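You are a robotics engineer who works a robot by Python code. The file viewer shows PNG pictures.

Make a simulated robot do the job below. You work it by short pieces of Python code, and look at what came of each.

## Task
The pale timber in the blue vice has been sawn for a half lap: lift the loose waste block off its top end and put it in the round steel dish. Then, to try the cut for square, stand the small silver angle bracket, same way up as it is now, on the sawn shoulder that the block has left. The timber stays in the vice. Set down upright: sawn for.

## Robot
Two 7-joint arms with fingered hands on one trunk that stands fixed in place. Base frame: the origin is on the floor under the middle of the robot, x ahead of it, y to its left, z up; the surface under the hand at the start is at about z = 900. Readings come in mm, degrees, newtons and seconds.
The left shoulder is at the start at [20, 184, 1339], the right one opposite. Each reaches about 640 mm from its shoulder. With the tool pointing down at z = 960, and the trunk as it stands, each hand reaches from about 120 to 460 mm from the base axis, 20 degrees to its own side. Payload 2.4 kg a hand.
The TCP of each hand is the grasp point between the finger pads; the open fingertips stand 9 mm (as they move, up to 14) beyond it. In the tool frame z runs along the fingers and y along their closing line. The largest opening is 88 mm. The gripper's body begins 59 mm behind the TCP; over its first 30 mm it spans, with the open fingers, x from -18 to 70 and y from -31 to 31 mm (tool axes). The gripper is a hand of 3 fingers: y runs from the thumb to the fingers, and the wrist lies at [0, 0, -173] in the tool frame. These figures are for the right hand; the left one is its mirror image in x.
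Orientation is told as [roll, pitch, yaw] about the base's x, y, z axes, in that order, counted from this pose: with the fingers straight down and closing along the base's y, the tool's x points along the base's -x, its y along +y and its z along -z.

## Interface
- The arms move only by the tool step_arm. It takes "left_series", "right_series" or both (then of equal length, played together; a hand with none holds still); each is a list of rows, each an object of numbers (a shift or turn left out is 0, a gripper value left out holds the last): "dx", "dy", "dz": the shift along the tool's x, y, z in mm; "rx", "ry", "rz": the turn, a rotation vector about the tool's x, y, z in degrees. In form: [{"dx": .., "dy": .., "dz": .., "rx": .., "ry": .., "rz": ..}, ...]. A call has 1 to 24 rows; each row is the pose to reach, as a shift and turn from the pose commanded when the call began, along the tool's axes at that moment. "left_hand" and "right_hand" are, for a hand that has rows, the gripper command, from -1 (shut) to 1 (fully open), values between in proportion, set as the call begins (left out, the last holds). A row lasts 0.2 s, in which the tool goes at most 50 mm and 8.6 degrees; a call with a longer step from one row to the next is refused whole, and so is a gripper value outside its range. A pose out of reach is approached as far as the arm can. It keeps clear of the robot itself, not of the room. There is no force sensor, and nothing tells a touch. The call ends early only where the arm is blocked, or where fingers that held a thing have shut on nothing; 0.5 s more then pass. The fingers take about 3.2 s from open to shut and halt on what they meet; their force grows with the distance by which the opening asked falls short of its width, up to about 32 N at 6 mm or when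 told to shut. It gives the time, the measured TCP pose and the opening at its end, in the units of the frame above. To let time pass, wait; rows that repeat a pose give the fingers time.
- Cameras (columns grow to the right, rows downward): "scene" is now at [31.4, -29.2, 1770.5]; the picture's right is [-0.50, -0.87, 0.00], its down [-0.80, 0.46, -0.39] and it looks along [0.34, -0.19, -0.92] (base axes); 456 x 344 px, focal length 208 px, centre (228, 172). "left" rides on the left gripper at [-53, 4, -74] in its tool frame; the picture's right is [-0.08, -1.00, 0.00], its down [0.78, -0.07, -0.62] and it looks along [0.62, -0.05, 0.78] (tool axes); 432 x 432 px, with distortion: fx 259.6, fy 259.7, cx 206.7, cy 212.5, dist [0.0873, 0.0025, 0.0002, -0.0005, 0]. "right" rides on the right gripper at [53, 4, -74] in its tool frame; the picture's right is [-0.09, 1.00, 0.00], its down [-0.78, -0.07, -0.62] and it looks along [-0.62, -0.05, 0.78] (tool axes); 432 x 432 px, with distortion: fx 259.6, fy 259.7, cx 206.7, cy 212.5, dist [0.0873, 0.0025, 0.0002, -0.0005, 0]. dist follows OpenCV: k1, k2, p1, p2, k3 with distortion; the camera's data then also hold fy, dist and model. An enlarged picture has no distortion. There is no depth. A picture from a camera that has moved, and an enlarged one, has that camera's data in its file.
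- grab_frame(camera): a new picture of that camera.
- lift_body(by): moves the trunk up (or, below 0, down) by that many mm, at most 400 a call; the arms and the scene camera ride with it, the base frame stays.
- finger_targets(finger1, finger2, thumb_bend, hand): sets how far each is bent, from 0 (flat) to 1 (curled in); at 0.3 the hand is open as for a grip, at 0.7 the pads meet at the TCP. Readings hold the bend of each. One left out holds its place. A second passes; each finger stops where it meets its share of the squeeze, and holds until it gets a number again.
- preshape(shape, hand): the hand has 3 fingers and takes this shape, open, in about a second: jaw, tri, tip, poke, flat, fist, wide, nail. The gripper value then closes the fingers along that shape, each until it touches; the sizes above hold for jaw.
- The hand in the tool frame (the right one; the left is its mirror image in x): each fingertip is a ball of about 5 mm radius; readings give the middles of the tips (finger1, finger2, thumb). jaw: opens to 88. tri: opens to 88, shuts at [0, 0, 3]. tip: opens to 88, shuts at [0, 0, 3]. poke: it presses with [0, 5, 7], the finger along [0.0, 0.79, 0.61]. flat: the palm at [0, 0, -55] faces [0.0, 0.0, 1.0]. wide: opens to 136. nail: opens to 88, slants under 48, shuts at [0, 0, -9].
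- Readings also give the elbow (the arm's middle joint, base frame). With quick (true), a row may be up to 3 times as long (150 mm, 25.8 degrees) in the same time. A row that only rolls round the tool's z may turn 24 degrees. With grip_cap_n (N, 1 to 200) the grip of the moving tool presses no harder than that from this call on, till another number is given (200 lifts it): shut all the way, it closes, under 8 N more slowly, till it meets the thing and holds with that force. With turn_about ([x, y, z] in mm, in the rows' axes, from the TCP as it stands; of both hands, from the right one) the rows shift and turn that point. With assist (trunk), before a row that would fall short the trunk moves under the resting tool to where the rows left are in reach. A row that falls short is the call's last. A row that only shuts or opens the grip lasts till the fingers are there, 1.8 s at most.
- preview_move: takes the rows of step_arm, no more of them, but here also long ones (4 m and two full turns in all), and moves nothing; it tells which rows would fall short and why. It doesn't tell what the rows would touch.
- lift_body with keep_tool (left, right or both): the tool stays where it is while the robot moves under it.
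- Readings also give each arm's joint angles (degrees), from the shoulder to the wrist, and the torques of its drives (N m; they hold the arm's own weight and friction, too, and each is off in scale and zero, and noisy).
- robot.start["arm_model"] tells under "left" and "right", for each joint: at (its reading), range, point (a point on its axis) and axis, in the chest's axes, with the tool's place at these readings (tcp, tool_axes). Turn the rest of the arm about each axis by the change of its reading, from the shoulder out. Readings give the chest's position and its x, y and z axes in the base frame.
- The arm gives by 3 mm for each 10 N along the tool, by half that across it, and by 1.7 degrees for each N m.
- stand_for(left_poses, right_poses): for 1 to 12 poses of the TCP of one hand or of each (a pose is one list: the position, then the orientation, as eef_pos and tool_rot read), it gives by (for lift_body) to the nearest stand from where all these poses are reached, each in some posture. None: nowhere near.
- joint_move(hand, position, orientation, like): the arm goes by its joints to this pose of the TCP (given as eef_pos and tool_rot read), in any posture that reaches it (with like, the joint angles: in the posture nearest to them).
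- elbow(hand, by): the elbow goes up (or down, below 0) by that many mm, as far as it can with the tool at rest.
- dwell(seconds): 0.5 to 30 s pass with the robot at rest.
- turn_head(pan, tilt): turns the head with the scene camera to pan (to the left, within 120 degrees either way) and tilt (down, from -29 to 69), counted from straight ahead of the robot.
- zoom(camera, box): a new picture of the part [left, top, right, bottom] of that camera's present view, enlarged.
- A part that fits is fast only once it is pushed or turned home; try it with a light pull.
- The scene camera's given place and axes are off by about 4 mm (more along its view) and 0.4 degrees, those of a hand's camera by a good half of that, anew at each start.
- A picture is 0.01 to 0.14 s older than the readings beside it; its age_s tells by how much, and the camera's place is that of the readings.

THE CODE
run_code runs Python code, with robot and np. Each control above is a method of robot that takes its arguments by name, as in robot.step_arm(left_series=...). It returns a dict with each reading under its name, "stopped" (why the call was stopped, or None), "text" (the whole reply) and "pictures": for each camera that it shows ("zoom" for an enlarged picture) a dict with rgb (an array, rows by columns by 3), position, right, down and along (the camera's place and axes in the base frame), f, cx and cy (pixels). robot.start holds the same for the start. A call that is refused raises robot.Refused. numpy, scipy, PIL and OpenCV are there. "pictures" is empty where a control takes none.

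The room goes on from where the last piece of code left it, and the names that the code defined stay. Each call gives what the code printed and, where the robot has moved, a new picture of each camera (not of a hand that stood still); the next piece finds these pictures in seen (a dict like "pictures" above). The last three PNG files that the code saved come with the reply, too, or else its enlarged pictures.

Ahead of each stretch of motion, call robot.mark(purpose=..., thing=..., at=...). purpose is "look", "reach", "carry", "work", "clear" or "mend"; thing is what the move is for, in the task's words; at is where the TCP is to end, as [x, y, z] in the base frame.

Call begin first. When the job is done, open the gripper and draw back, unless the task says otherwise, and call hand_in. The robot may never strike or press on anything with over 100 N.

Request:
begin()

```text
The code runs in /workdir/runs/start0.
clock: 0.0
left_eef_pos: [324.9, -3.5, 1372.4]
left_tool_rot: [0.0, -0.1, 0.2]
left_width: 87.7
left_shape: jaw
left_bend: [0.3, 0.3, 0.3]
left_fingertips: [[-8.4, 48.6, 3.0], [7.8, 49.0, 2.9], [-0.2, -49.3, 2.9]]
left_joint angles: [132.2, 3.9, 76.5, 66.4, 132.3, 98.6, -29.2]
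left_joint torques: [6.31, 1.69, 2.0, -1.68, -0.03, 0.04, -0.06]
left_elbow: [201.9, 174.7, 1495.2]
right_eef_pos: [312.7, -287.5, 1318.5]
right_tool_rot: [0.1, 0.0, 0.2]
right_width: 87.8
right_shape: jaw
right_bend: [0.3, 0.3, 0.3]
right_fingertips: [[7.7, 48.8, 4.5], [-7.6, 48.5, 3.9], [-0.9, -49.5, 3.3]]
right_joint angles: [166.2, 30.5, 5.0, 96.2, -32.3, -73.5, -82.4]
right_joint torques: [3.86, -3.07, 1.38, -1.98, -0.01, 0.0, -0.01]
right_elbow: [94.9, -304.7, 1537.1]
trunk travel left (down, up): [-552.0, 278.0]
chest position: [0.2, -0.1, 1338.6]
chest axes: [[1.0, 0.0002, -0.0002], [-0.0002, 1.0, 0.0001], [0.0002, -0.0001, 1.0]]
head pan, tilt: [-29.7, 67.0]
at 0 s; pictures: scene, right, left
```

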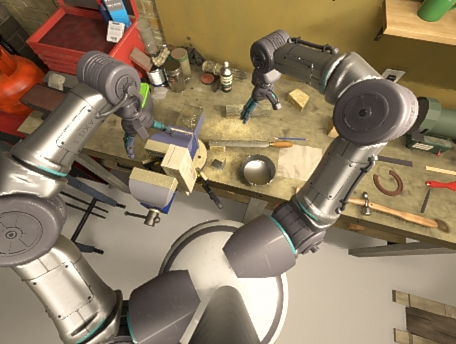

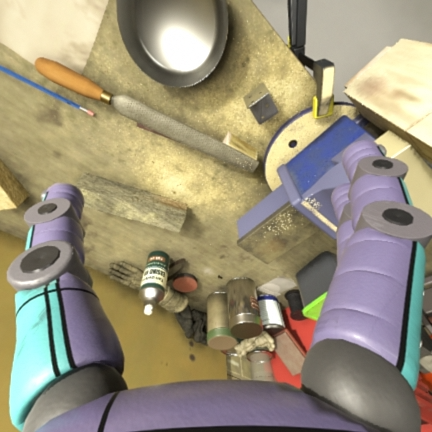

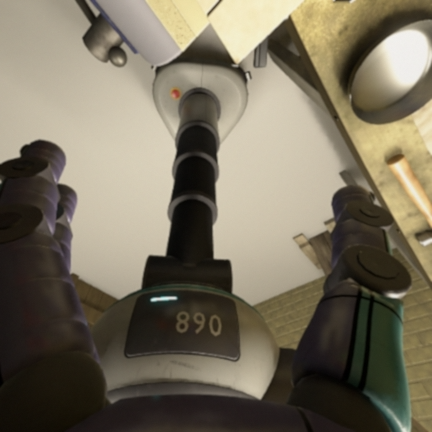

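```python
import numpy as np, json
from PIL import Image
s=robot.start
print(s.keys())
for k,v in s['pictures'].items():
    print(k,{a:(b if a!='rgb' else b.shape) for a,b in v.items()})
print(s['arm_model'])
z1=robot.zoom(camera='scene',box=[110,100,240,230])
print(z1['text'])
z2=robot.zoom(camera='scene',box=[190,130,290,200])
z3=robot.zoom(camera='scene',box=[135,125,210,200])
```

```text
dict_keys(['stopped', 'text', 'clock', 'left_eef_pos', 'left_tool_rot', 'left_width', 'left_shape', 'left_bend', 'left_fingertips', 'left_joint angles', 'left_joint torques', 'left_elbow', 'right_eef_pos', 'right_tool_rot', 'right_width', 'right_shape', 'right_bend', 'right_fingertips', 'right_joint angles', 'right_joint torques', 'right_elbow', 'trunk travel left (down, up)', 'chest position', 'chest axes', 'head pan, tilt', 'pictures', 'arm_model'])
scene {'position': array([  31.4,  -29.2, 1770.5]), 'right': array([-0.4954, -0.8687,  0.    ]), 'down': array([-0.7996,  0.456 , -0.3908]), 'along': array([ 0.3395, -0.1936, -0.9205]), 'f': 207.6, 'cx': 228.0, 'cy': 172.0, 'age_s': 0.044, 'rgb': (344, 456, 3)}
right {'position': array([ 259.7, -283.9, 1392.7]), 'right': array([8.310e-02, 9.965e-01, 6.000e-04]), 'down': array([ 0.7805, -0.0654,  0.6216]), 'along': array([ 0.6195, -0.0512, -0.7832]), 'f': 259.6, 'cx': 206.7, 'cy': 212.5, 'fy': 259.7, 'dist': array([ 0.0873,  0.0025,  0.0002, -0.0005,  0.    ]), 'model': 'radial', 'age_s': 0.016, 'rgb': (432, 432, 3)}
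left {'position': array([ 378.4,    2.2, 1446.4]), 'right': array([ 8.86e-02, -9.96e-01, -1.00e-04]), 'down': array([-0.7816, -0.0696,  0.6199]), 'along': array([-0.6175, -0.0549, -0.7847]), 'f': 259.6, 'cx': 206.7, 'cy': 212.5, 'fy': 259.7, 'dist': array([ 0.0873,  0.0025,  0.0002, -0.0005,  0.    ]), 'model': 'radial', 'age_s': 0.051, 'rgb': (432, 432, 3)}
{'left': {'at': [132.23, 3.91, 76.48, 66.4, 132.28, 98.62, -29.2], 'range': [[-66.0, 170.0], [-23.0, 147.0], [-147.0, 147.0], [2.0, 144.0], [-164.0, 164.0], [-115.0, 115.0], [-172.0, 172.0]], 'point': [[19.7, 123.3, 0.2], [19.7, 184.5, 0.2], [72.7, 189.4, 48.3], [201.7, 175.4, 157.3], [251.6, 126.3, 185.4], [324.3, -3.1, 208.1], [324.4, -3.1, 153.1]], 'axis': [[0.0, -1.0, 0.0001], [-0.6723, 0.0001, 0.7403], [-0.7386, -0.0683, -0.6707], [0.6419, 0.2331, -0.7305], [-0.4846, 0.8616, -0.1509], [0.8715, 0.4904, 0.0012], [-0.0016, 0.0003, 1.0]], 'slides': [False, False, False, False, False, False, False], 'tcp': [324.6, -3.1, 35.0], 'tool_axes': [[-1.0, -0.003, -0.0016], [-0.003, 1.0, -0.0003], [0.0016, -0.0003, -1.0]]}, 'right': {'at': [166.2, 30.46, 4.96, 96.18, -32.26, -73.45, -82.43], 'range': [[-66.0, 170.0], [-23.0, 147.0], [-147.0, 147.0], [2.0, 144.0], [-164.0, 164.0], [-115.0, 115.0], [-172.0, 172.0]], 'point': [[19.7, -123.0, 0.2], [19.7, -184.2, 0.3], [34.4, -220.6, 60.3], [94.4, -303.5, 195.4], [169.7, -307.4, 196.6], [312.3, -288.1, 154.0], [312.4, -288.1, 99.0]], 'axis': [[0.0, -1.0, 0.0001], [0.9712, 0.0, -0.2383], [0.2054, -0.5069, 0.8372], [0.0364, 0.8588, 0.5111], [0.9502, 0.1286, -0.2838], [0.1344, -0.9909, 0.0009], [0.0012, -0.0008, -1.0]], 'slides': [False, False, False, False, False, False, False], 'tcp': [312.5, -288.2, -19.1], 'tool_axes': [[-1.0, -0.0028, -0.0012], [-0.0028, 1.0, -0.0008], [0.0012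, -0.0008, -1.0]]}}
2.65 times; it has an f, cx and cy of its own
at 0 s; pictures: 002_zoom.png, 003_zoom.png, 004_zoom.png
```

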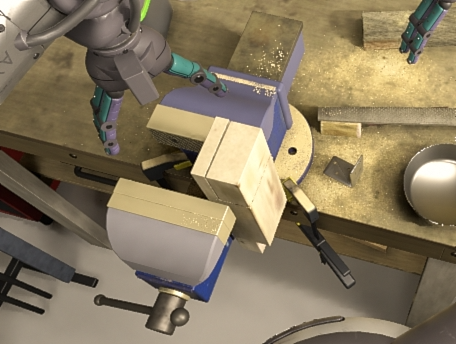

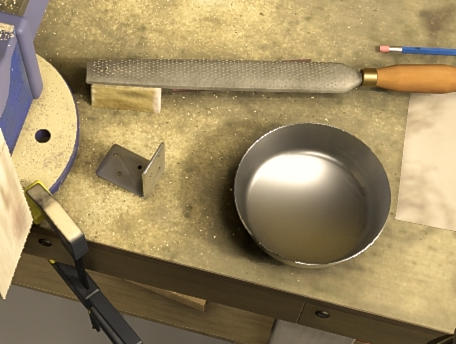

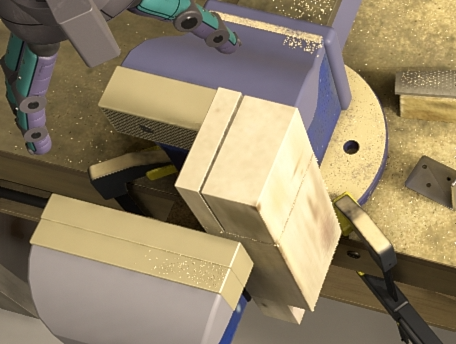

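```python
import cv2
def Z(cam,box,name=None,sc=2):
    r=robot.zoom(camera=cam,box=box); p=r['pictures']['zoom']
    if name:
        im=Image.fromarray(p['rgb']); im.resize((im.width*sc,im.height*sc),Image.BICUBIC).save(name)
    return p
sA=Z('scene',[150,133,226,190],'a.png')
rA=Z('right',[320,20,432,132],'b.png')
lA=Z('left',[130,0,310,130],'c.png')
for p in (sA,rA,lA): print({a:(b if a!='rgb' else b.shape) for a,b in p.items()})
```

```text
{'position': array([  31.4,  -29.2, 1770.5]), 'right': array([-0.4954, -0.8687,  0.    ]), 'down': array([-0.7996,  0.456 , -0.3908]), 'along': array([ 0.3395, -0.1936, -0.9205]), 'f': 1245.6, 'cx': 468.0, 'cy': 235.0, 'age_s': 0.044, 'rgb': (344, 456, 3)}
{'position': array([ 259.7, -283.9, 1392.7]), 'right': array([8.310e-02, 9.965e-01, 6.000e-04]), 'down': array([ 0.7805, -0.0654,  0.6216]), 'along': array([ 0.6195, -0.0512, -0.7832]), 'f': 1054.3, 'cx': -431.1, 'cy': 738.6, 'age_s': 0.016, 'rgb': (432, 432, 3)}
{'position': array([ 378.4,    2.2, 1446.4]), 'right': array([ 8.86e-02, -9.96e-01, -1.00e-04]), 'down': array([-0.7816, -0.0696,  0.6199]), 'along': array([-0.6175, -0.0549, -0.7847]), 'f': 635.1, 'cx': 184.4, 'cy': 523.8, 'age_s': 0.051, 'rgb': (432, 432, 3)}
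at 0 s; pictures: a.png, b.png, c.png
```

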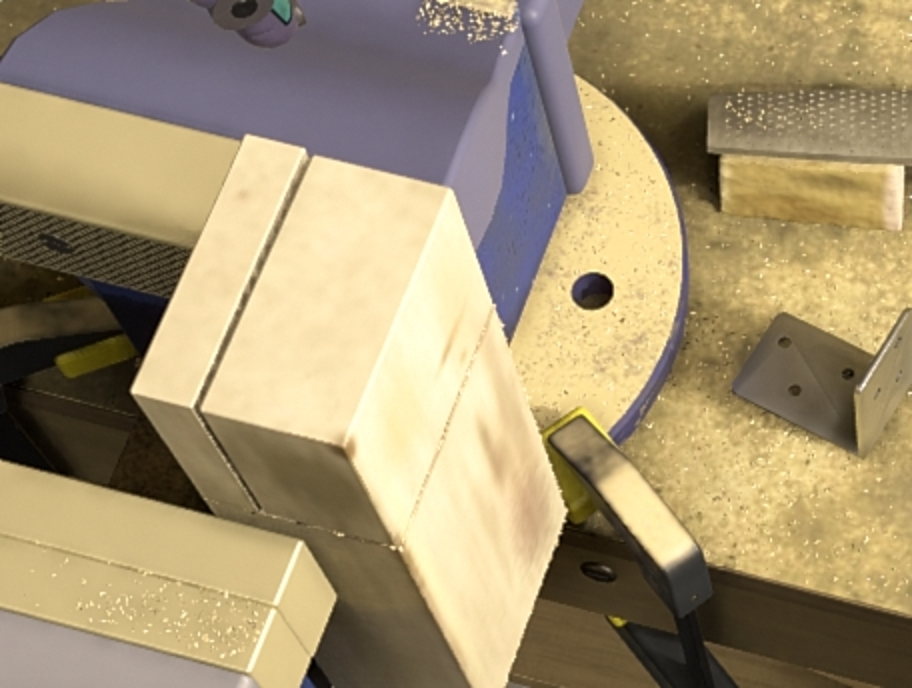

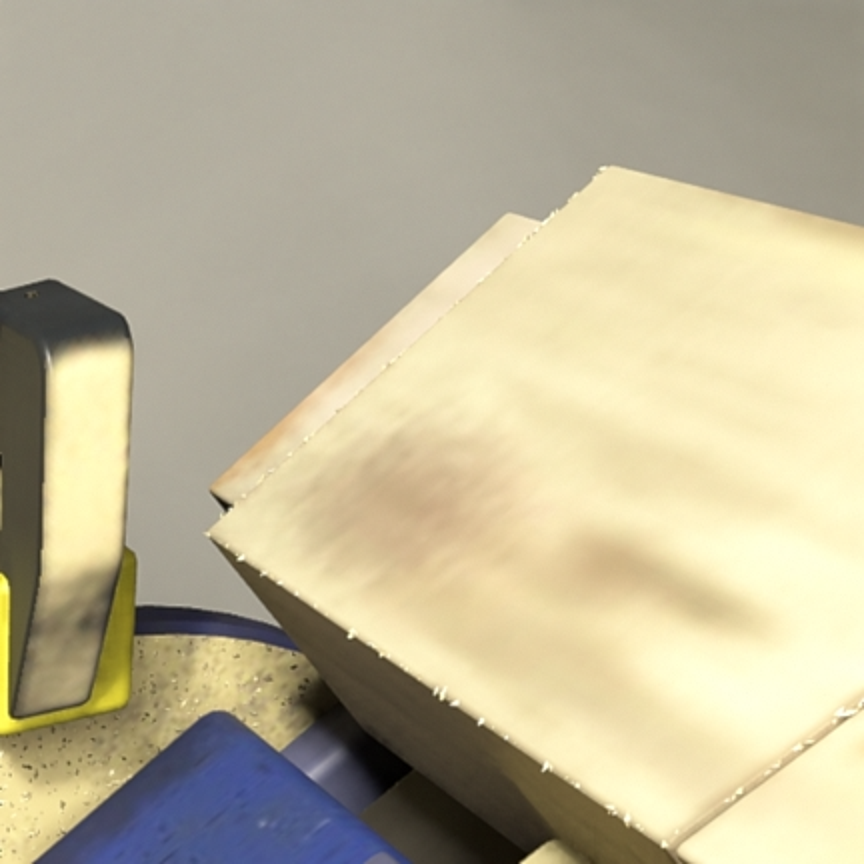

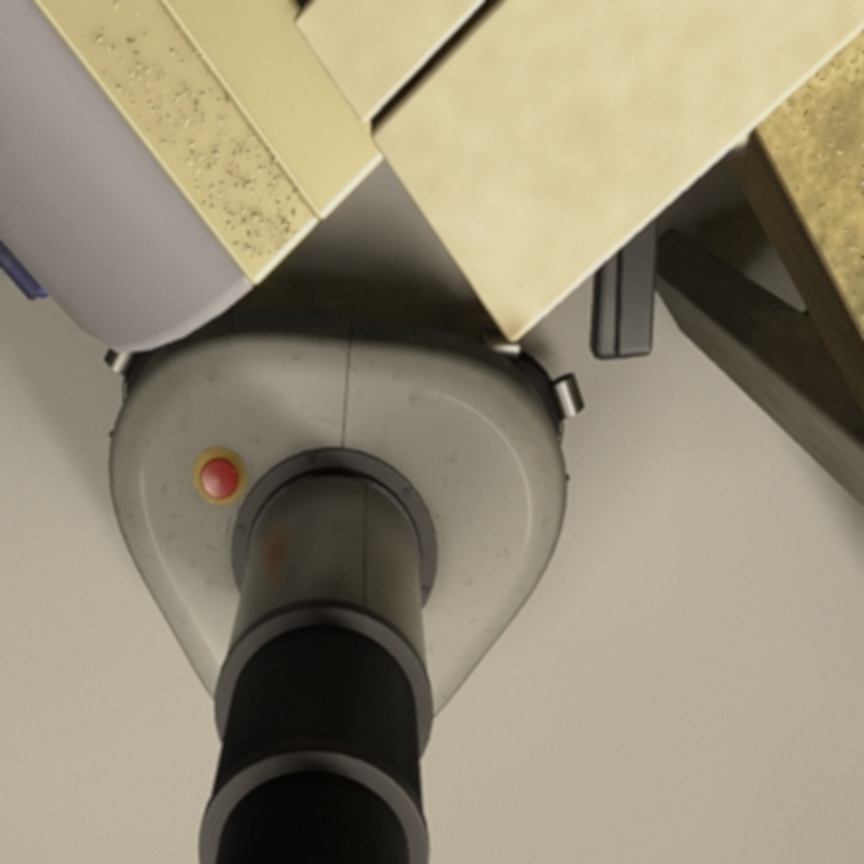

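```python
def ray(p,u,v):
    fx=p['f']; fy=p.get('fy',fx)
    if 'dist' in p and p['dist'] is not None:
        K=np.array([[fx,0,p['cx']],[0,fy,p['cy']],[0,0,1.]])
        x,y=cv2.undistortPoints(np.array([[[u,v]]],float),K,np.array(p['dist']))[0,0]
    else: x=(u-p['cx'])/fx; y=(v-p['cy'])/fy
    d=p['right']*x+p['down']*y+p['along']
    return np.array(p['position'],float),d/np.linalg.norm(d)
def tri(*rs):
    A=np.zeros((3,3));b=np.zeros(3)
    for o,d in rs:
        M=np.eye(3)-np.outer(d,d);A+=M;b+=M@o
    X=np.linalg.solve(A,b)
    return X,[round(float(np.linalg.norm(np.cross(X-o,d))),1) for o,d in rs]
def atz(r,z):
    o,d=r; return o+d*(z-o[2])/d[2]
def proj(p,X):
    X=np.array(X,float)-p['position']; x=X@p['right']/(X@p['along']); y=X@p['down']/(X@p['along'])
    if 'dist' in p:
        k=p['dist']; r2=x*x+y*y; f=1+k[0]*r2+k[1]*r2*r2
        x,y=x*f+2*k[2]*x*y+k[3]*(r2+2*x*x),y*f+k[2]*(r2+2*y*y)+2*k[3]*x*y
    return np.array([p['cx']+p['f']*x,p['cy']+p.get('fy',p['f'])*y])
np.set_printoptions(precision=1,suppress=True)
R=lambda p,u,v,sc=2: ray(p,u/sc,v/sc)
print('A',tri(R(sA,203,411),R(lA,373,135)))
print('B',tri(R(sA,346,446),R(lA,513,341)))
print('ch1',tri(R(sA,196,407),R(lA,367,122)))
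print('ch0',tri(R(sA,133,393),R(lA,297,22)))
print("C'",tri(R(sA,496,308),R(rA,672,848)))
print("C''",tri(R(sA,567,512),R(rA,208,534)))
sB=Z('scene',[200,148,240,178],'a.png')
rB=Z('right',[225,70,297,142],'b.png')
rC=Z('right',[100,0,250,150],'c.png')
```

```text
A (array([ 365.5,    2.5, 1167. ]), [2.2, 2.2])
B (array([ 335.8,  -26.7, 1170.9]), [2.6, 2.6])
ch1 (array([ 367.3,    3.7, 1167.4]), [2.1, 2.1])
ch0 (array([ 380.1,   16.8, 1165.9]), [2.1, 2.1])
C' (array([ 388.7,  -80.8, 1107.7]), [2.3, 2.3])
C'' (array([390. , -79.8, 943.3]), [2.1, 2.1])
at 0 s; pictures: a.png, b.png, c.png
```

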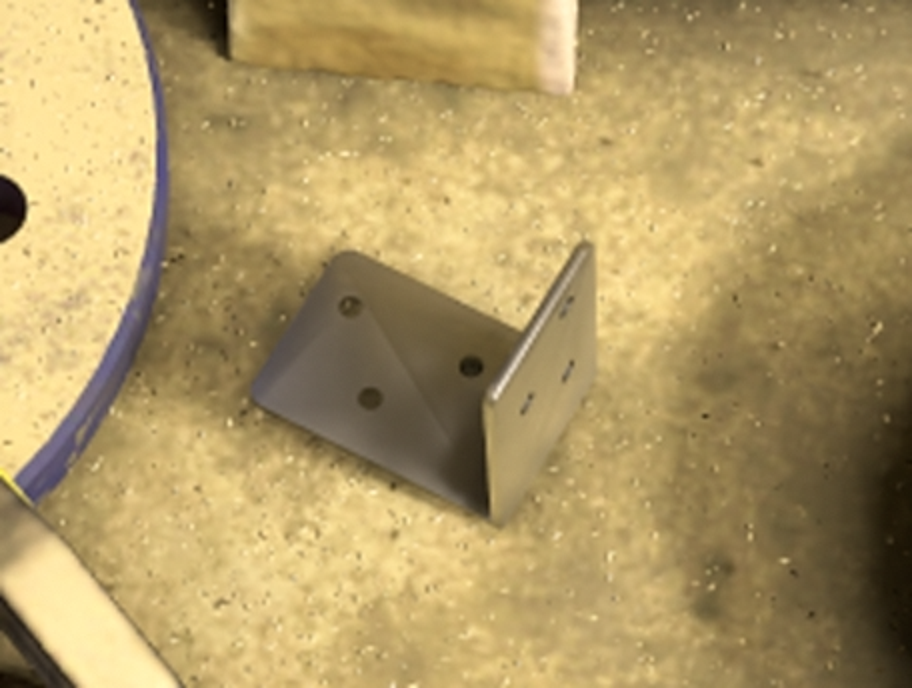

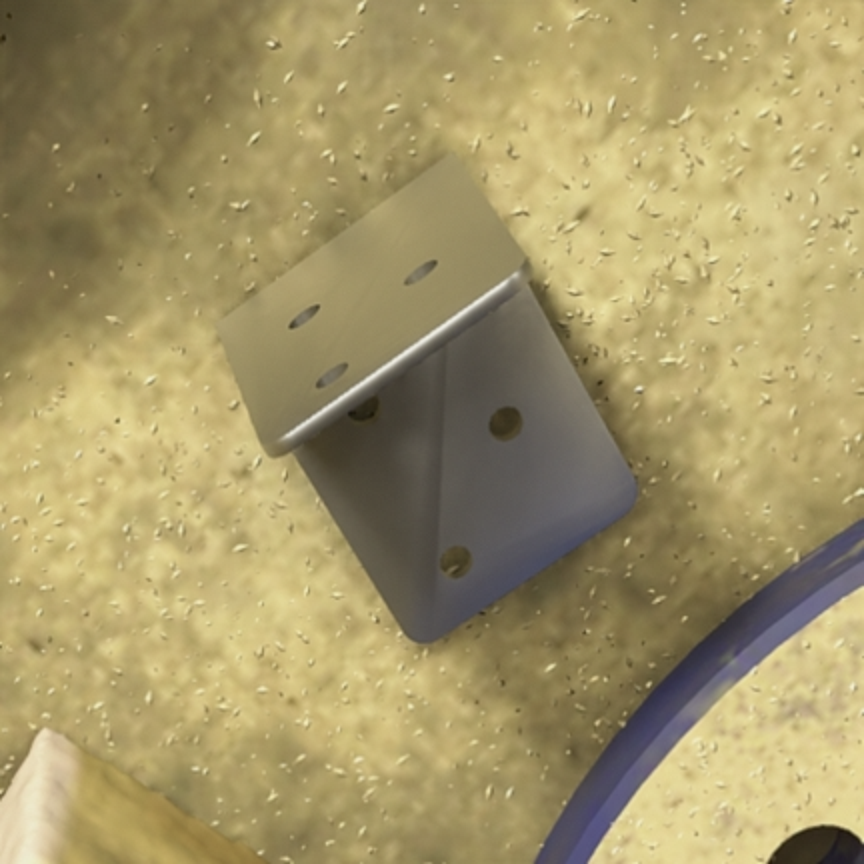

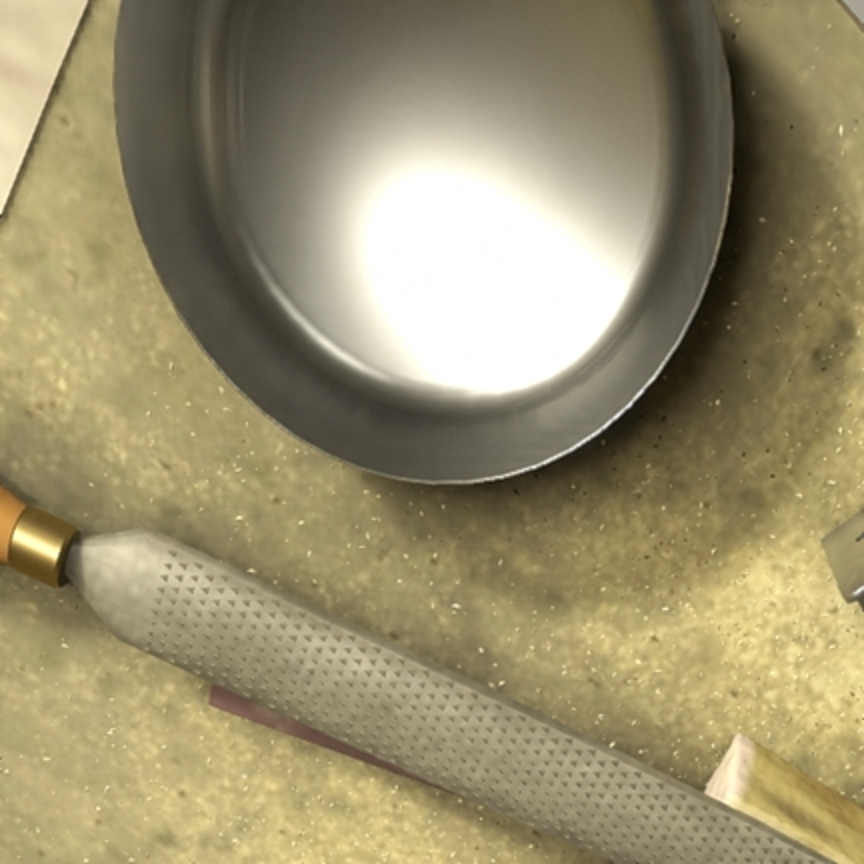

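```python
pts={'h1':((350,305),(456,561)),'h2':((370,398),(506,423)),'h3':((470,367),(364,405)),
'topn':((490,400),(527,272)),'topf':((588,243),(273,455)),'botn':((499,527),(452,152)),'botf':((597,375),(216,325)),
'endn':((248,397),(643,497)),'endf':((343,245),(418,650)),'u1':((527,403),(421,272)),'u2':((568,371),(304,317)),'u3':((566,306),(331,376))}
for k,(a,b) in pts.items(): print(k,tri(R(sB,*a),R(rB,*b)), atz(R(rB,*b),900), atz(R(sB,*a),900))
for k,a in dict(A=(203,411),B=(346,446),C=(449,189),D=(312,157),c0=(133,393),c1=(196,407),c2=(306,150),c3=(247,135)).items(): print(k,atz(R(sA,*a),1168))
for k,a in dict(A=(260,512),B=(402,547),C=(496,308)).items(): print(k,atz(R(sA,*a),1108))
sC=Z('scene',[230,148,290,193],'a.png')
lC=Z('left',[322,10,432,130],'b.png')
rD=Z('right',[232,0,432,200],'c.png')
```

```text
h1 (array([ 438.3, -190.8,  882.8]), [1.6, 1.6]) [ 433.9 -193.4  900. ] [ 428.7 -188.   900. ]
h2 (array([ 417.4, -184.2,  882.9]), [1.6, 1.6]) [ 413.7 -186.9  900. ] [ 408.3 -181.5  900. ]
h3 (array([ 413.7, -205.9,  881.1]), [1.3, 1.3]) [ 409.3 -208.4  900. ] [ 404.3 -202.5  900. ]
topn (array([ 380. , -193.9,  941.1]), [1.3, 1.3]) [ 392.3 -185.1  900. ] [ 395.9 -202.4  900. ]
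topf (array([ 401.4, -227.4,  939.1]), [1.7, 1.7]) [ 415.5 -221.9  900. ] [ 417.  -237.1  900. ]
botn (array([ 378.9, -193.8,  880.5]), [0.8, 0.8]) [ 375.1 -196.9  900. ] [ 370.5 -190.4  900. ]
botf (array([ 400.8, -228.7,  877.3]), [1.5, 1.5]) [ 396.  -230.6  900. ] [ 390. -224.  900.]
endn (array([ 429.9, -162.2,  884. ]), [1.9, 1.9]) [ 426.5 -165.4  900. ] [ 420.7 -160.2  900. ]
endf (array([ 452. , -196.2,  882.2]), [2.0, 2.0]) [ 447.4 -198.7  900. ] [ 441.5 -193.2  900. ]
u1 (array([ 384.8, -204.3,  919.2]), [1.2, 1.2]) [ 391.1 -200.6  900. ] [ 391.6 -208.6  900. ]
u2 (array([ 394. , -218.4,  902.5]), [1.3, 1.3]) [ 395.9 -217.6  900. ] [ 393.7 -219.3  900. ]
u3 (array([ 393.9, -218.5,  932.5]), [1.2, 1.2]) [ 404.6 -213.4  900. ] [ 406.7 -226.2  900. ]
A [ 364.8    4.7 1168. ]
B [ 336.7  -24.1 1168. ]
C [ 393.4  -80.9 1168. ]
D [ 421.4  -52.2 1168. ]
c0 [ 378.9   18.8 1168. ]
c1 [ 366.8    5.8 1168. ]
c2 [ 424.3  -51.7 1168. ]
c3 [ 436.8  -39.4 1168. ]
A [ 360.4    6.4 1108. ]
B [ 330.5  -24.4 1108. ]
C [ 385.9  -80.9 1108. ]
at 0 s; pictures: a.png, b.png, c.png
```

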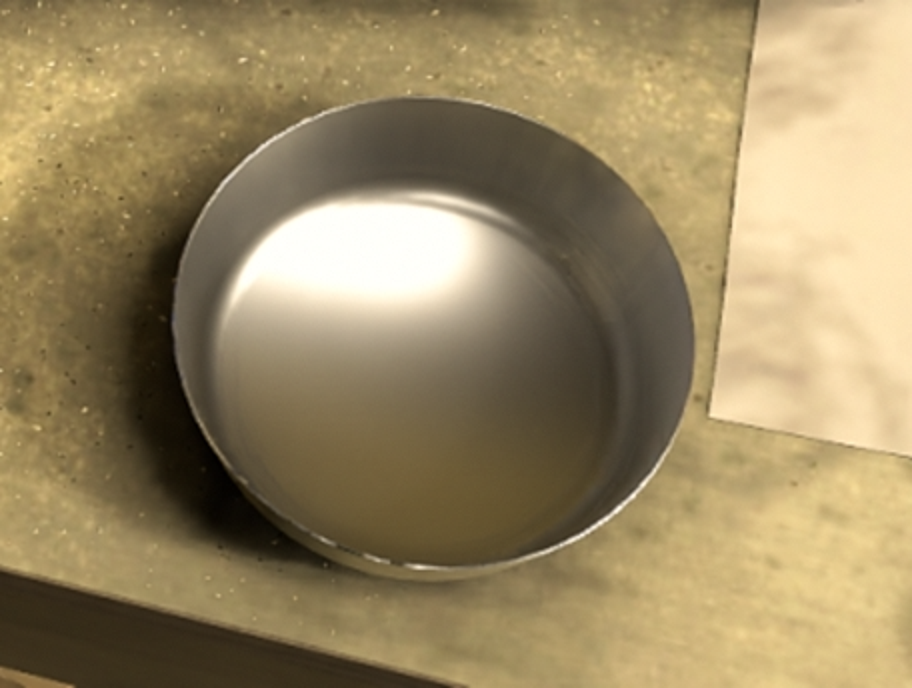

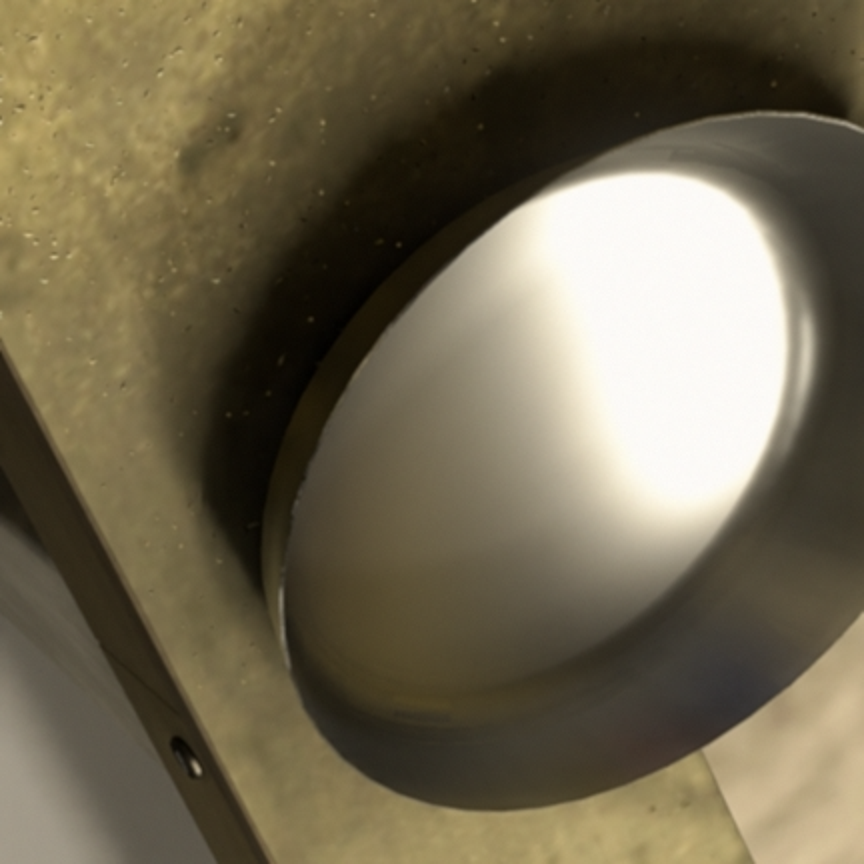

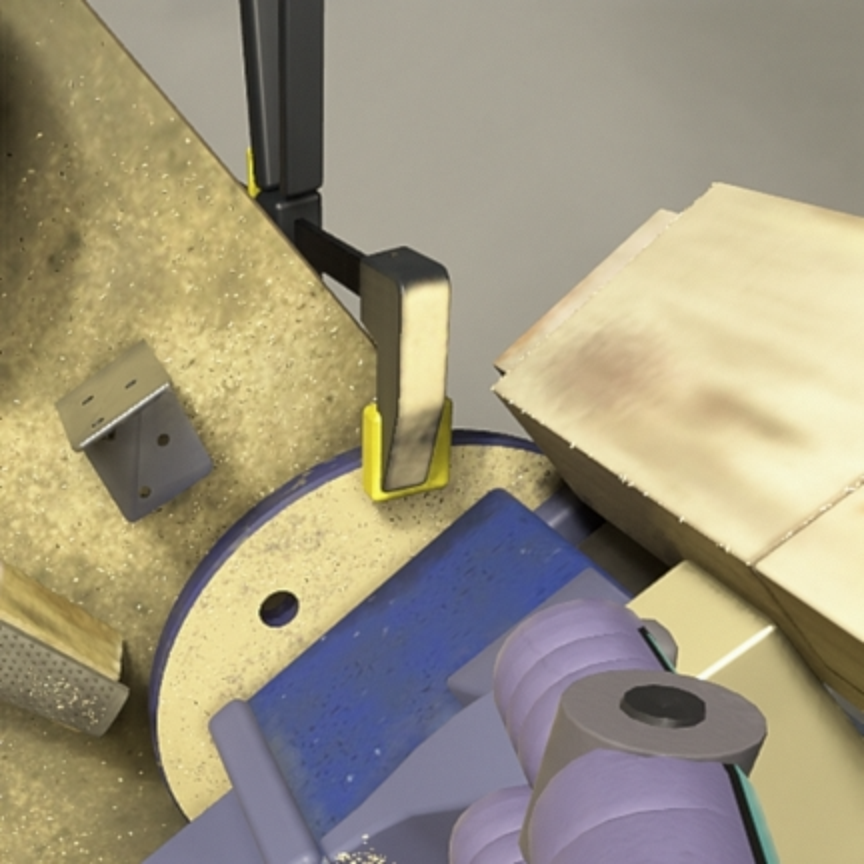

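```python
from scipy.optimize import least_squares
from scipy.spatial.transform import Rotation as Rot, Slerp
def adj(p,d):
    q=dict(p); Rm=Rot.from_rotvec(np.radians(d[3:6])).as_matrix()
    q['position']=p['position']+d[:3]
    for k in('right','down','along'): q[k]=Rm@p[k]
    return q
rim={'s':(sC,[(173,320),(430,96),(694,350),(420,567),(240,480),(600,522),(300,122),(620,195)]),
'l':(lC,[(283,600),(505,810),(770,112),(400,310),(700,750),(350,760),(600,152)]),
'r':(rC,[(114,90),(733,150),(450,484),(230,380),(630,410),(150,255)])}
def model(x):
    cam={'s':x[0:6],'l':x[6:12],'r':x[12:18]}
    bx,by,bz,ba,L,W,H=x[18:25]; kx,ky,kz,ka,kL,kW,kH=x[25:32]; dx,dy,dz,dr=x[32:36]; zb=x[36]
    u=np.array([np.cos(np.radians(ba)),np.sin(np.radians(ba)),0]); v=np.array([-u[1],u[0],0]); c=np.array([bx,by,bz]); e=np.array([0,0,1.])
    A=c-u*L/2+v*W/2;B=c-u*L/2-v*W/2;C=c+u*L/2-v*W/2;D=c+u*L/2+v*W/2
    f=np.array([np.cos(np.radians(ka)),np.sin(np.radians(ka)),0]); g=np.array([-f[1],f[0],0]); k=np.array([kx,ky,kz])
    obs=[('s',sA,A,(203,411)),('s',sA,B,(346,446)),('s',sA,C,(449,189)),('s',sA,D,(312,157)),('s',sA,A-e*H,(260,512)),('s',sA,B-e*H,(402,547)),('s',sA,C-e*H,(496,308)),
     ('l',lA,A,(373,135)),('l',lA,B,(513,341)),('r',rA,C-e*H,(672,848)),('s',sA,C-e*zb,(567,512)),('r',rA,C-e*zb,(208,534)),('r',rA,B-e*zb,(606,167))]
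    P={'topn':k+g*kW/2+e*kH+f,'topf':k-g*kW/2+e*kH+f,'botn':k+g*kW/2,'botf':k-g*kW/2,'endn':k+g*kW/2+f*kL+e*2,'endf':k-g*kW/2+f*kL+e*2}
    for i,n in enumerate(['h1','h2','h3']): P[n]=np.array([x[37+2*i],x[38+2*i],kz+2])
    for n,X in P.items(): obs+=[('s',sB,X,pts[n][0]),('r',rB,X,pts[n][1])]
    res=[]
    for cn,p,X,uv in obs:
        o,d=R(adj(p,cam[cn]),*uv); res+=list(np.cross(X-o,d)/0.6)
    for cn,(p,uvs) in rim.items():
        for uv in uvs:
            X=atz(R(adj(p,cam[cn]),*uv),dz); res.append((np.hypot(X[0]-dx,X[1]-dy)-dr)/1.0)
    res+=list(cam['s'][:3]/3)+list(cam['s'][3:]/0.3)
    for cn in 'lr': res+=list(cam[cn][:3]/1.8)+list(cam[cn][3:]/0.2)
    return np.array(res)
x0=np.r_[np.zeros(18),379,-38,1168,-45,80,40,70, 390,-211,880,32,60,40,60, 300,-330,930,75, 230, 438,-191,417,-184,414,-206]
so=least_squares(model,x0); sd=np.sqrt(np.diag(np.linalg.inv(so.jac.T@so.jac)))
np.set_printoptions(precision=2)
print(so.cost,len(so.fun));print(so.x[:18]);print('block',so.x[18:25],sd[18:25]);print('brk',so.x[25:32],sd[25:32]);print('dish',so.x[32:37],sd[32:37])
print(robot.stand_for(right_poses=[[379,-38,1150,0,0,45],[379,-38,1250,0,0,45],[290,-330,935,0,0,45],[391,-211,925,0,0,-57.5]])['text'])
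```

```text
22.094535250159666 132
[ 0.69 -0.85  1.85 -0.26 -0.38  0.05 -2.08  0.06 -0.25  0.11  0.21 -0.21
  1.83  0.25 -0.42  0.04 -0.17  0.06]
block [ 377.35  -41.23 1183.09  -45.07   79.5    40.78   69.1 ] [1.51 1.46 2.56 0.31 0.61 0.49 1.08]
brk [ 388.97 -212.9   899.79   31.72   59.34   38.99   58.47] [1.77 1.63 4.62 0.34 0.59 0.45 1.19]
dish [ 290.7  -330.84  941.5    74.64  227.84] [1.72 2.14 4.63 0.58 2.15]
by: None
at 0 s; pictures: scene
```

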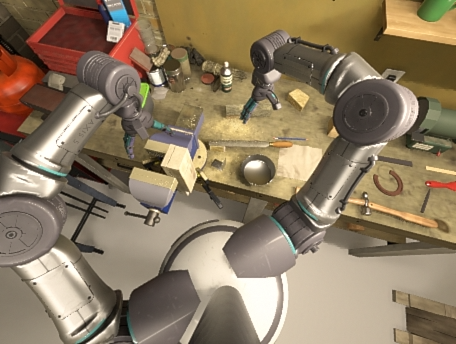

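```python
camfix={'s':so.x[0:6].copy(),'l':so.x[6:12].copy(),'r':so.x[12:18].copy()}
def sf(*ps,hand='right'):
    r=robot.stand_for(**{hand+'_poses':[list(map(float,p)) for p in ps]}); return r.get('by')
for yaw in (45,-135):
    for p in ([377,-41,1160],[377,-41,1230],[377,-41,1270],[291,-331,950],[291,-331,1020]):
        print(yaw,p,sf(p+[0,0,yaw]), 'L',sf(p+[0,0,yaw],hand='left'))
for yaw in (-58,122):
    for p in ([390,-212,940],[390,-212,1020]):
        print(yaw,p,sf(p+[0,0,yaw]),'L',sf(p+[0,0,yaw],hand='left'))
```

```text
45 [377, -41, 1160] 0.0 L 0.0
45 [377, -41, 1230] 0.0 L 0.0
45 [377, -41, 1270] 0.0 L 100.0
45 [291, -331, 950] -100.0 L None
45 [291, -331, 1020] 0.0 L None
-135 [377, -41, 1160] -100.0 L 0.0
-135 [377, -41, 1230] 200.0 L 0.0
-135 [377, -41, 1270] 0.0 L 100.0
-135 [291, -331, 950] -100.0 L None
-135 [291, -331, 1020] 0.0 L None
-58 [390, -212, 940] -200.0 L None
-58 [390, -212, 1020] -100.0 L None
122 [390, -212, 940] -200.0 L None
122 [390, -212, 1020] -100.0 L None
at 0 s; pictures: scene
```

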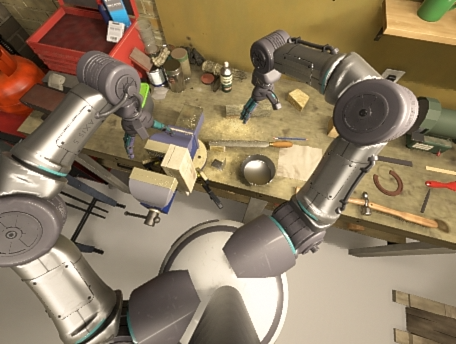

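```python
AM=s['arm_model']
R0=np.diag([-1.,1,-1])
def rpy2R(rpy): return Rot.from_euler('xyz',rpy,degrees=True).as_matrix()@R0
def R2rpy(Rm): return Rot.from_matrix(Rm@R0.T).as_euler('xyz',degrees=True)
def fk(hand,q):
    m=AM[hand]; T=np.eye(4); ptsj=[]
    for i in range(7):
        p=np.array(m['point'][i]); a=np.array(m['axis'][i]); a=a/np.linalg.norm(a)
        ptsj.append(T[:3,:3]@p+T[:3,3])
        Ri=Rot.from_rotvec(a*np.radians(q[i]-m['at'][i])).as_matrix()
        Ti=np.eye(4);Ti[:3,:3]=Ri;Ti[:3,3]=p-Ri@p;T=T@Ti
    return T[:3,:3]@np.array(m['tcp'])+T[:3,3],T[:3,:3]@np.array(m['tool_axes']).T,np.array(ptsj)
def ik(hand,pos,rpy,cz,q0):
    lo,hi=np.array(AM[hand]['range']).T; Rt=rpy2R(rpy); P=np.array(pos,float)-[0,0,cz]
    def f(q):
        p,Rm,_=fk(hand,q); return np.r_[p-P,Rot.from_matrix(Rm@Rt.T).as_rotvec()*300,(q-q0)*0.01]
    r=least_squares(f,np.clip(q0,lo+2.1,hi-2.1),bounds=(lo+2,hi-2)); return r.x,np.linalg.norm(r.fun[:6]),fk(hand,r.x)[2][3]+[0,0,cz]
m=AM['right']; P=np.array(m['point'])
print(np.linalg.norm(P[3]-P[1]),np.linalg.norm(P[5]-P[3]))
for e in (2,10,20,30,40,60,90):
    q=list(m['at']);q[3]=e;_,_,J=fk('right',q);print(e,np.linalg.norm(J[5]-J[1]))
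np.set_printoptions(precision=1)
for cz in (1338,1240,1190):
    q=np.array(m['at'])
    for p,yaw in (([377,-41,1240],45),([377,-41,1160],45),([291,-331,1100],45),([291,-331,950],45),([390,-212,1020],-58),([390,-212,942],-58),([377,-41,1200],45)):
        q,err,el=ik('right',p,[0,0,yaw],cz,q);print(cz,p,yaw,q,round(err,1),el)
```

```text
240.57553907245017 222.33202648291586
2 460.7751243424655
10 462.7479200767759
20 462.0484328099033
30 457.83799116035044
40 450.1487934407362
60 424.59559338843513
90 362.483204408928
1338 [377, -41, 1240] 45 [133.9  -1.7  34.6  77.3 -25.8 -64.1 -96.5] 0.0 [ 206.5 -162.2 1488.4]
1338 [377, -41, 1160] 45 [124.5  -4.3  30.3  80.6 -29.2 -51.  -94.1] 0.0 [ 228.2 -153.1 1454.4]
1338 [291, -331, 1100] 45 [ 137.1   39.1   -6.5  107.3  -49.5  -30.2 -123.1] 0.0 [ 163.7 -337.4 1455.3]
1338 [291, -331, 950] 45 [  95.7   37.     7.6   84.4  -47.7  -15.  -124.6] 0.0 [ 214.5 -325.4 1331.8]
1338 [390, -212, 1020] -58 [104.2   4.6  -0.5  74.2  -1.3 -30.  -35.4] 0.0 [ 257.3 -203.6 1371.3]
1338 [390, -212, 942] -58 [ 85.    4.5   0.8  54.4  -0.8 -30.7 -35.8] 0.0 [ 255.1 -202.6 1291.6]
1338 [377, -41, 1200] 45 [129.9  -3.2  32.   79.9 -26.7 -56.9 -95.7] 0.0 [ 216.5 -157.2 1474. ]
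1240 [377, -41, 1240] 45 [ 141.    -3.5   35.6   61.6  -19.2  -83.9 -102.1] 0.0 [ 185.8 -154.5 1411.8]
1240 [377, -41, 1160] 45 [136.6  -3.   32.9  75.5 -21.8 -66.7 -99.1] 0.0 [ 199.3 -157.6 1398.2]
1240 [291, -331, 1100] 45 [ 158.6   37.5   -8.9  109.   -42.3  -48.4 -128.7] 0.0 [ 112.2 -332.9 1405.3]
1240 [291, -331, 950] 45 [ 123.2   37.    -4.5  102.2  -47.   -21.2 -124.4] 0.0 [ 192.6 -329.9 1322.5]
1240 [390, -212, 1020] -58 [123.5   3.1  -3.   85.2   1.3 -38.3 -37.2] 0.0 [ 233.3 -198.4 1350.2]
1240 [390, -212, 942] -58 [108.4   3.5  -2.1  77.4   1.6 -31.  -37.4] 0.0 [ 254.4 -200.  1290.9]
1240 [377, -41, 1200] 45 [ 140.6   -4.7   31.1   69.9  -16.6  -74.1 -102.8] 0.0 [ 187.5 -151.3 1409.6]
1190 [377, -41, 1240] 45 [ 140.8   -7.1   34.2   45.3  -16.2  -97.6 -105.8] 0.0 [ 185.3 -139.9 1359.1]
1190 [377, -41, 1160] 45 [ 140.7   -4.    32.7   68.1  -17.8  -76.5 -102.3] 0.0 [ 187.2 -153.6 1360.3]
1190 [291, -331, 1100] 45 [ 166.1   36.1   -7.7  105.9  -38.6  -58.9 -131.2] 0.0 [  90.8 -327.9 1369.7]
1190 [291, -331, 950] 45 [ 136.4   37.8   -7.3  107.1  -46.9  -28.8 -125. ] 0.0 [ 167.4 -333.4 1307.9]
1190 [390, -212, 1020] -58 [131.7   2.8  -3.4  86.4   1.  -45.3 -37. ] 0.0 [ 215.3 -197.3 1329.8]
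1190 [390, -212, 942] -58 [118.4   3.3  -2.6  83.2   1.2 -35.1 -37.2] 0.0 [ 242.2 -199.3 1280.7]
1190 [377, -41, 1200] 45 [ 143.1   -6.9   29.3   59.   -12.2  -85.4 -106.3] 0.0 [ 179.5 -142.8 1365.3]
at 0 s; pictures: none, as the robot has not moved
```

```python
h1=Z('scene',[110,105,180,160],'a.png')
h2=Z('scene',[228,75,298,128],'b.png')
g=robot.grab_frame(camera='right')['pictures']['right']; rF0=g
Image.fromarray(g['rgb']).resize((1080,1080),Image.BICUBIC).save('c.png')
```

```text
at 0 s; pictures: a.png, b.png, c.png
```

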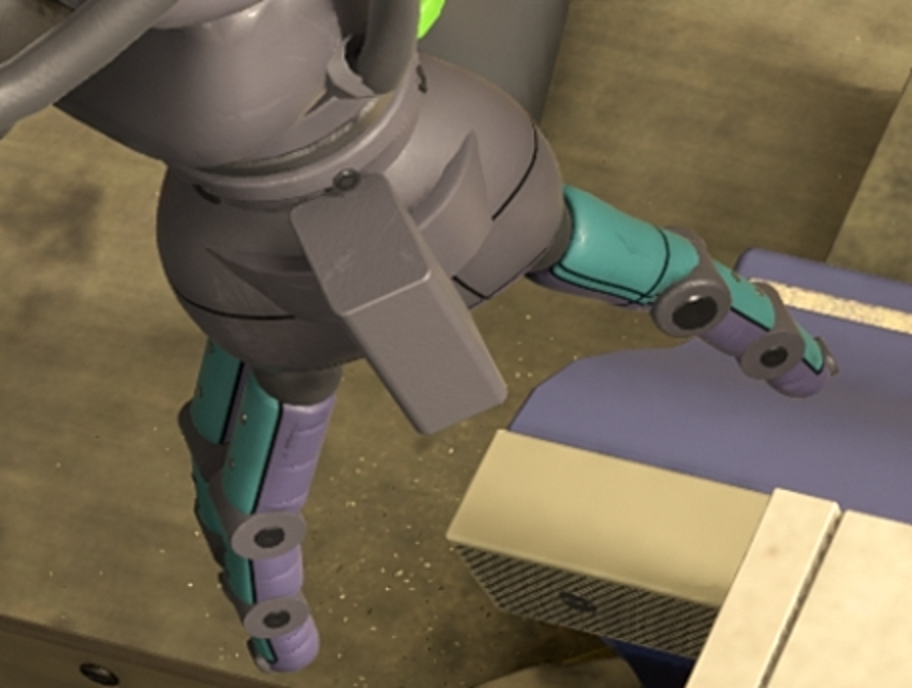

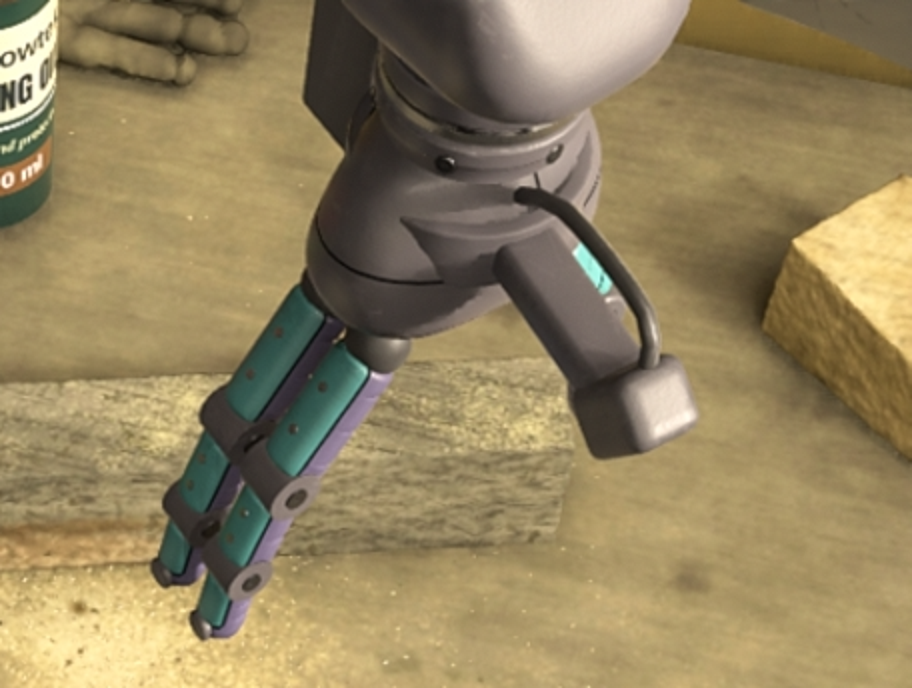

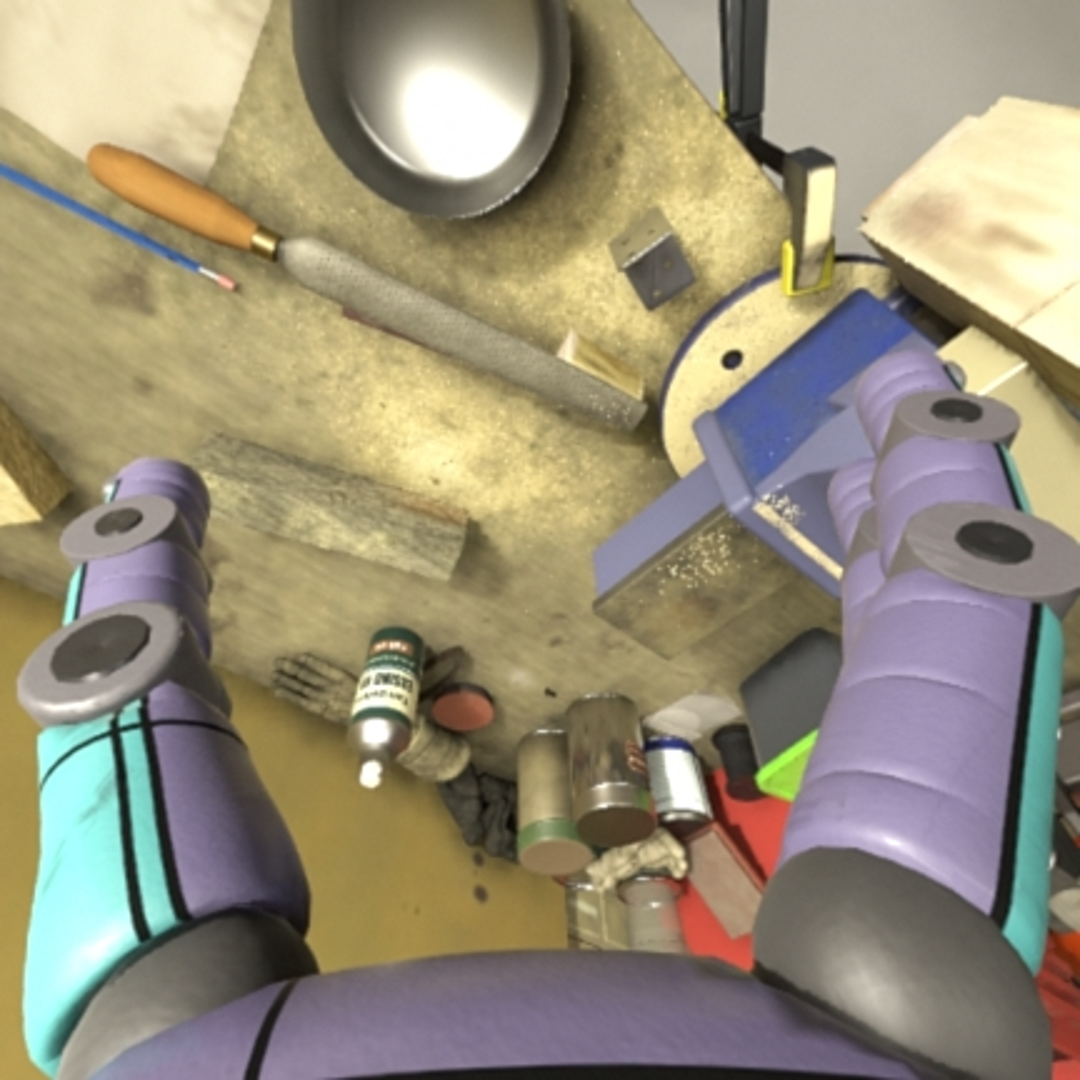

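```python
Rr=rpy2R(s['right_tool_rot']);Pr=np.array(s['right_eef_pos'])
def toolpt(p,uv,x,Pp,Rp):
    o,d=ray(p,*uv);o=Rp.T@(o-Pp);d=Rp.T@d;return o+d*(x-o[0])/d[0]
for n,uv,x in (('f pip',(995,541),15.5),('f dip',(955,410),14.5),('f tip',(905,400),8),('f base',(900,980),9),('t pip',(100,648),9),('t dip',(118,520),7.5),('t tip',(160,500),0),('t base',(190,1010),0)):
    print(n,toolpt(rF0,np.array(uv)/2.5,x,Pr,Rr))
from scipy.interpolate import CubicSpline, PchipInterpolator
cmd={h:(np.array(s[h+'_eef_pos'],float),rpy2R(s[h+'_tool_rot'])) for h in('left','right')}
def path(hand,wps,n=None,vmax=38,wmax=7.5,start=None,ease=(True,True)):
    """wps: [(pos,rpy)], smooth path; returns absolute poses"""
    P0,Rs=start or cmd[hand]
    Ps=np.array([P0]+[np.array(w[0],float) for w in wps])
    Es=np.array([R2rpy(Rs)]+[np.array(w[1],float) for w in wps])
    d=np.maximum(np.linalg.norm(np.diff(Ps,axis=0),axis=1)/vmax,np.linalg.norm(np.diff(Es,axis=0),axis=1)/wmax)+1e-6
    t=np.r_[0,np.cumsum(d)]; fp=PchipInterpolator(t,Ps); fe=PchipInterpolator(t,Es)
    tt=np.linspace(0,t[-1],600); dd=np.maximum(np.linalg.norm(np.diff(fp(tt),axis=0),axis=1)/vmax,np.linalg.norm(np.diff(fe(tt),axis=0),axis=1)/wmax)+1e-9
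    S=np.r_[0,np.cumsum(dd)]
    if n is None: n=int(np.ceil(S[-1]+ease[0]+ease[1]))
    w=np.ones(n)
    for i,f in enumerate((0.33,0.67)):
        if i<n:
            if ease[0]: w[i]=min(w[i],f)
            if ease[1]: w[-1-i]=min(w[-1-i],f)
    u=np.interp(np.cumsum(w)/w.sum()*S[-1],S,tt)
    return [(fp(x),rpy2R(fe(x))) for x in u]
def rows(hand,poses):
    P0,Rs=cmd[hand];out=[]
    for P,Rm in poses:
        d=Rs.T@(P-P0);r=np.degrees(Rot.from_matrix(Rs.T@Rm).as_rotvec())
        out.append(dict(zip(('dx','dy','dz','rx','ry','rz'),[round(float(a),3) for a in np.r_[d,r]])))
    return out
def show(r,hands=('right',)):
    print('stopped',r['stopped'],'clock',r.get('clock'),'chest',r.get('chest position'))
    for h in hands: print(h,r[h+'_eef_pos'],r[h+'_tool_rot'],'w',r[h+'_width'],'bend',r[h+'_bend'],r[h+'_fingertips'],'\n q',r[h+'_joint angles'],'tq',r[h+'_joint torques'],'elbow',r[h+'_elbow'])
def go(right=None,left=None,**kw):
    global last
    a={}
    if right: a['right_series']=rows('right',right)
    if left: a['left_series']=rows('left',left)
    r=robot.step_arm(**a,**kw); last=r
    for h,p in(('right',right),('left',left)):
        if p:
            cmd[h]=p[-1]
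            if r['stopped'] or np.linalg.norm(np.array(r[h+'_eef_pos'])-p[-1][0])>6:
                print('NOT THERE',r['text']); cmd[h]=(np.array(r[h+'_eef_pos']),rpy2R(r[h+'_tool_rot']))
    show(r,[h for h,p in(('right',right),('left',left)) if p]); return r
pr=path('right',[([377,-41,1225],[0,0,45])]);pl=path('left',[([290,240,1372],[0,0,0])],n=len(pr))
print(len(pr));print(robot.preview_move(right_series=rows('right',pr),left_series=rows('left',pl))['text'])
seq=[([377,-41,1225],45),([377,-41,1170],45),([360,-70,1200],45),([291,-331,1150],45),([291,-331,960],45),([291,-331,1020],45),([390,-212,1010],-58),([390,-212,942],-58),([390,-212,1200],0),([377,-41,1200],45)]
print(robot.preview_move(right_series=rows('right',[(np.array(p,float),rpy2R([0,0,y])) for p,y in seq]),left_series=rows('left',[pl[-1]]*len(seq)))['text'])
```

```text
f pip [ 15.5  39.  -32.2]
f dip [14.5 47.4 -9.8]
f tip [ 8.  50.6  4.7]
f base [  9.   21.  -59.9]
t pip [  9.  -38.9 -31.9]
t dip [  7.5 -49.1  -9.2]
t tip [  0.  -53.9   6. ]
t base [  0.  -23.2 -57.5]
10
every row is in reach
left fingertips at the last pose, as now bent (base frame): [[298.0, 289.0, 1370.0], [282.0, 289.0, 1370.0], [290.0, 190.0, 1370.0]]
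right fingertips at the last pose, as now bent (base frame): [[337.0, -13.0, 1221.0], [349.0, -2.0, 1221.0], [413.0, -78.0, 1222.0]]
every row is in reach
left fingertips at the last pose, as now bent (base frame): [[298.0, 289.0, 1370.0], [282.0, 289.0, 1370.0], [290.0, 190.0, 1370.0]]
right fingertips at the last pose, as now bent (base frame): [[337.0, -13.0, 1196.0], [349.0, -2.0, 1196.0], [413.0, -78.0, 1197.0]]
at 0 s; pictures: scene
```

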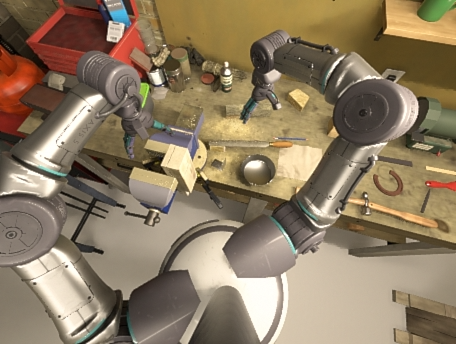

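```python
pr=path('right',[([370,-70,1255],[0,0,40]),([377,-41,1222],[0,0,45])]);pl=path('left',[([300,210,1372],[0,0,0])],n=len(pr))
robot.mark(purpose='reach',thing='loose waste block',at=[377,-41,1222])
r=go(right=pr,left=pl,right_hand=1)
r1=robot.grab_frame(camera='right')['pictures']['right']
Image.fromarray(r1['rgb']).resize((1080,1080),Image.BICUBIC).save('a.png')
print({k:v for k,v in r1.items() if k!='rgb'})
s1=Z('scene',[140,115,240,190],'b.png')
```

```text
stopped None clock 2.6 chest [1.3, -0.3, 1338.0]
right [375.8, -41.1, 1222.3] [0.0, 0.0, 44.9] w 87.8 bend [0.3, 0.3, 0.3] [[7.7, 48.8, 4.5], [-7.6, 48.5, 3.9], [-0.9, -49.5, 3.3]] 
 q [131.6, -0.8, 35.5, 79.2, -29.0, -61.5, -94.1] tq [6.62, 1.68, 0.96, -1.78, -0.02, 0.02, 0.0] elbow [211.7, -167.4, 1481.1]
left [301.2, 209.9, 1373.8] [0.0, -0.1, 0.2] w 87.7 bend [0.3, 0.3, 0.3] [[-8.4, 48.6, 3.0], [7.8, 49.0, 2.9], [-0.2, -49.3, 2.9]] 
 q [142.5, 47.5, 67.3, 95.1, 125.4, 104.8, -44.6] tq [4.61, -2.71, 2.44, -1.29, -0.07, 0.0, -0.03] elbow [136.5, 344.8, 1476.4]
{'position': array([ 336.1,  -75.5, 1296.3]), 'right': array([-0.6,  0.8,  0. ]), 'down': array([0.6, 0.5, 0.6]), 'along': array([ 0.5,  0.4, -0.8]), 'f': 259.6, 'cx': 206.7, 'cy': 212.5, 'fy': 259.7, 'dist': array([ 0.1,  0. ,  0. , -0. ,  0. ]), 'model': 'radial', 'age_s': 0.032}
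at 3 s; pictures: scene, right, left, a.png, b.png
```

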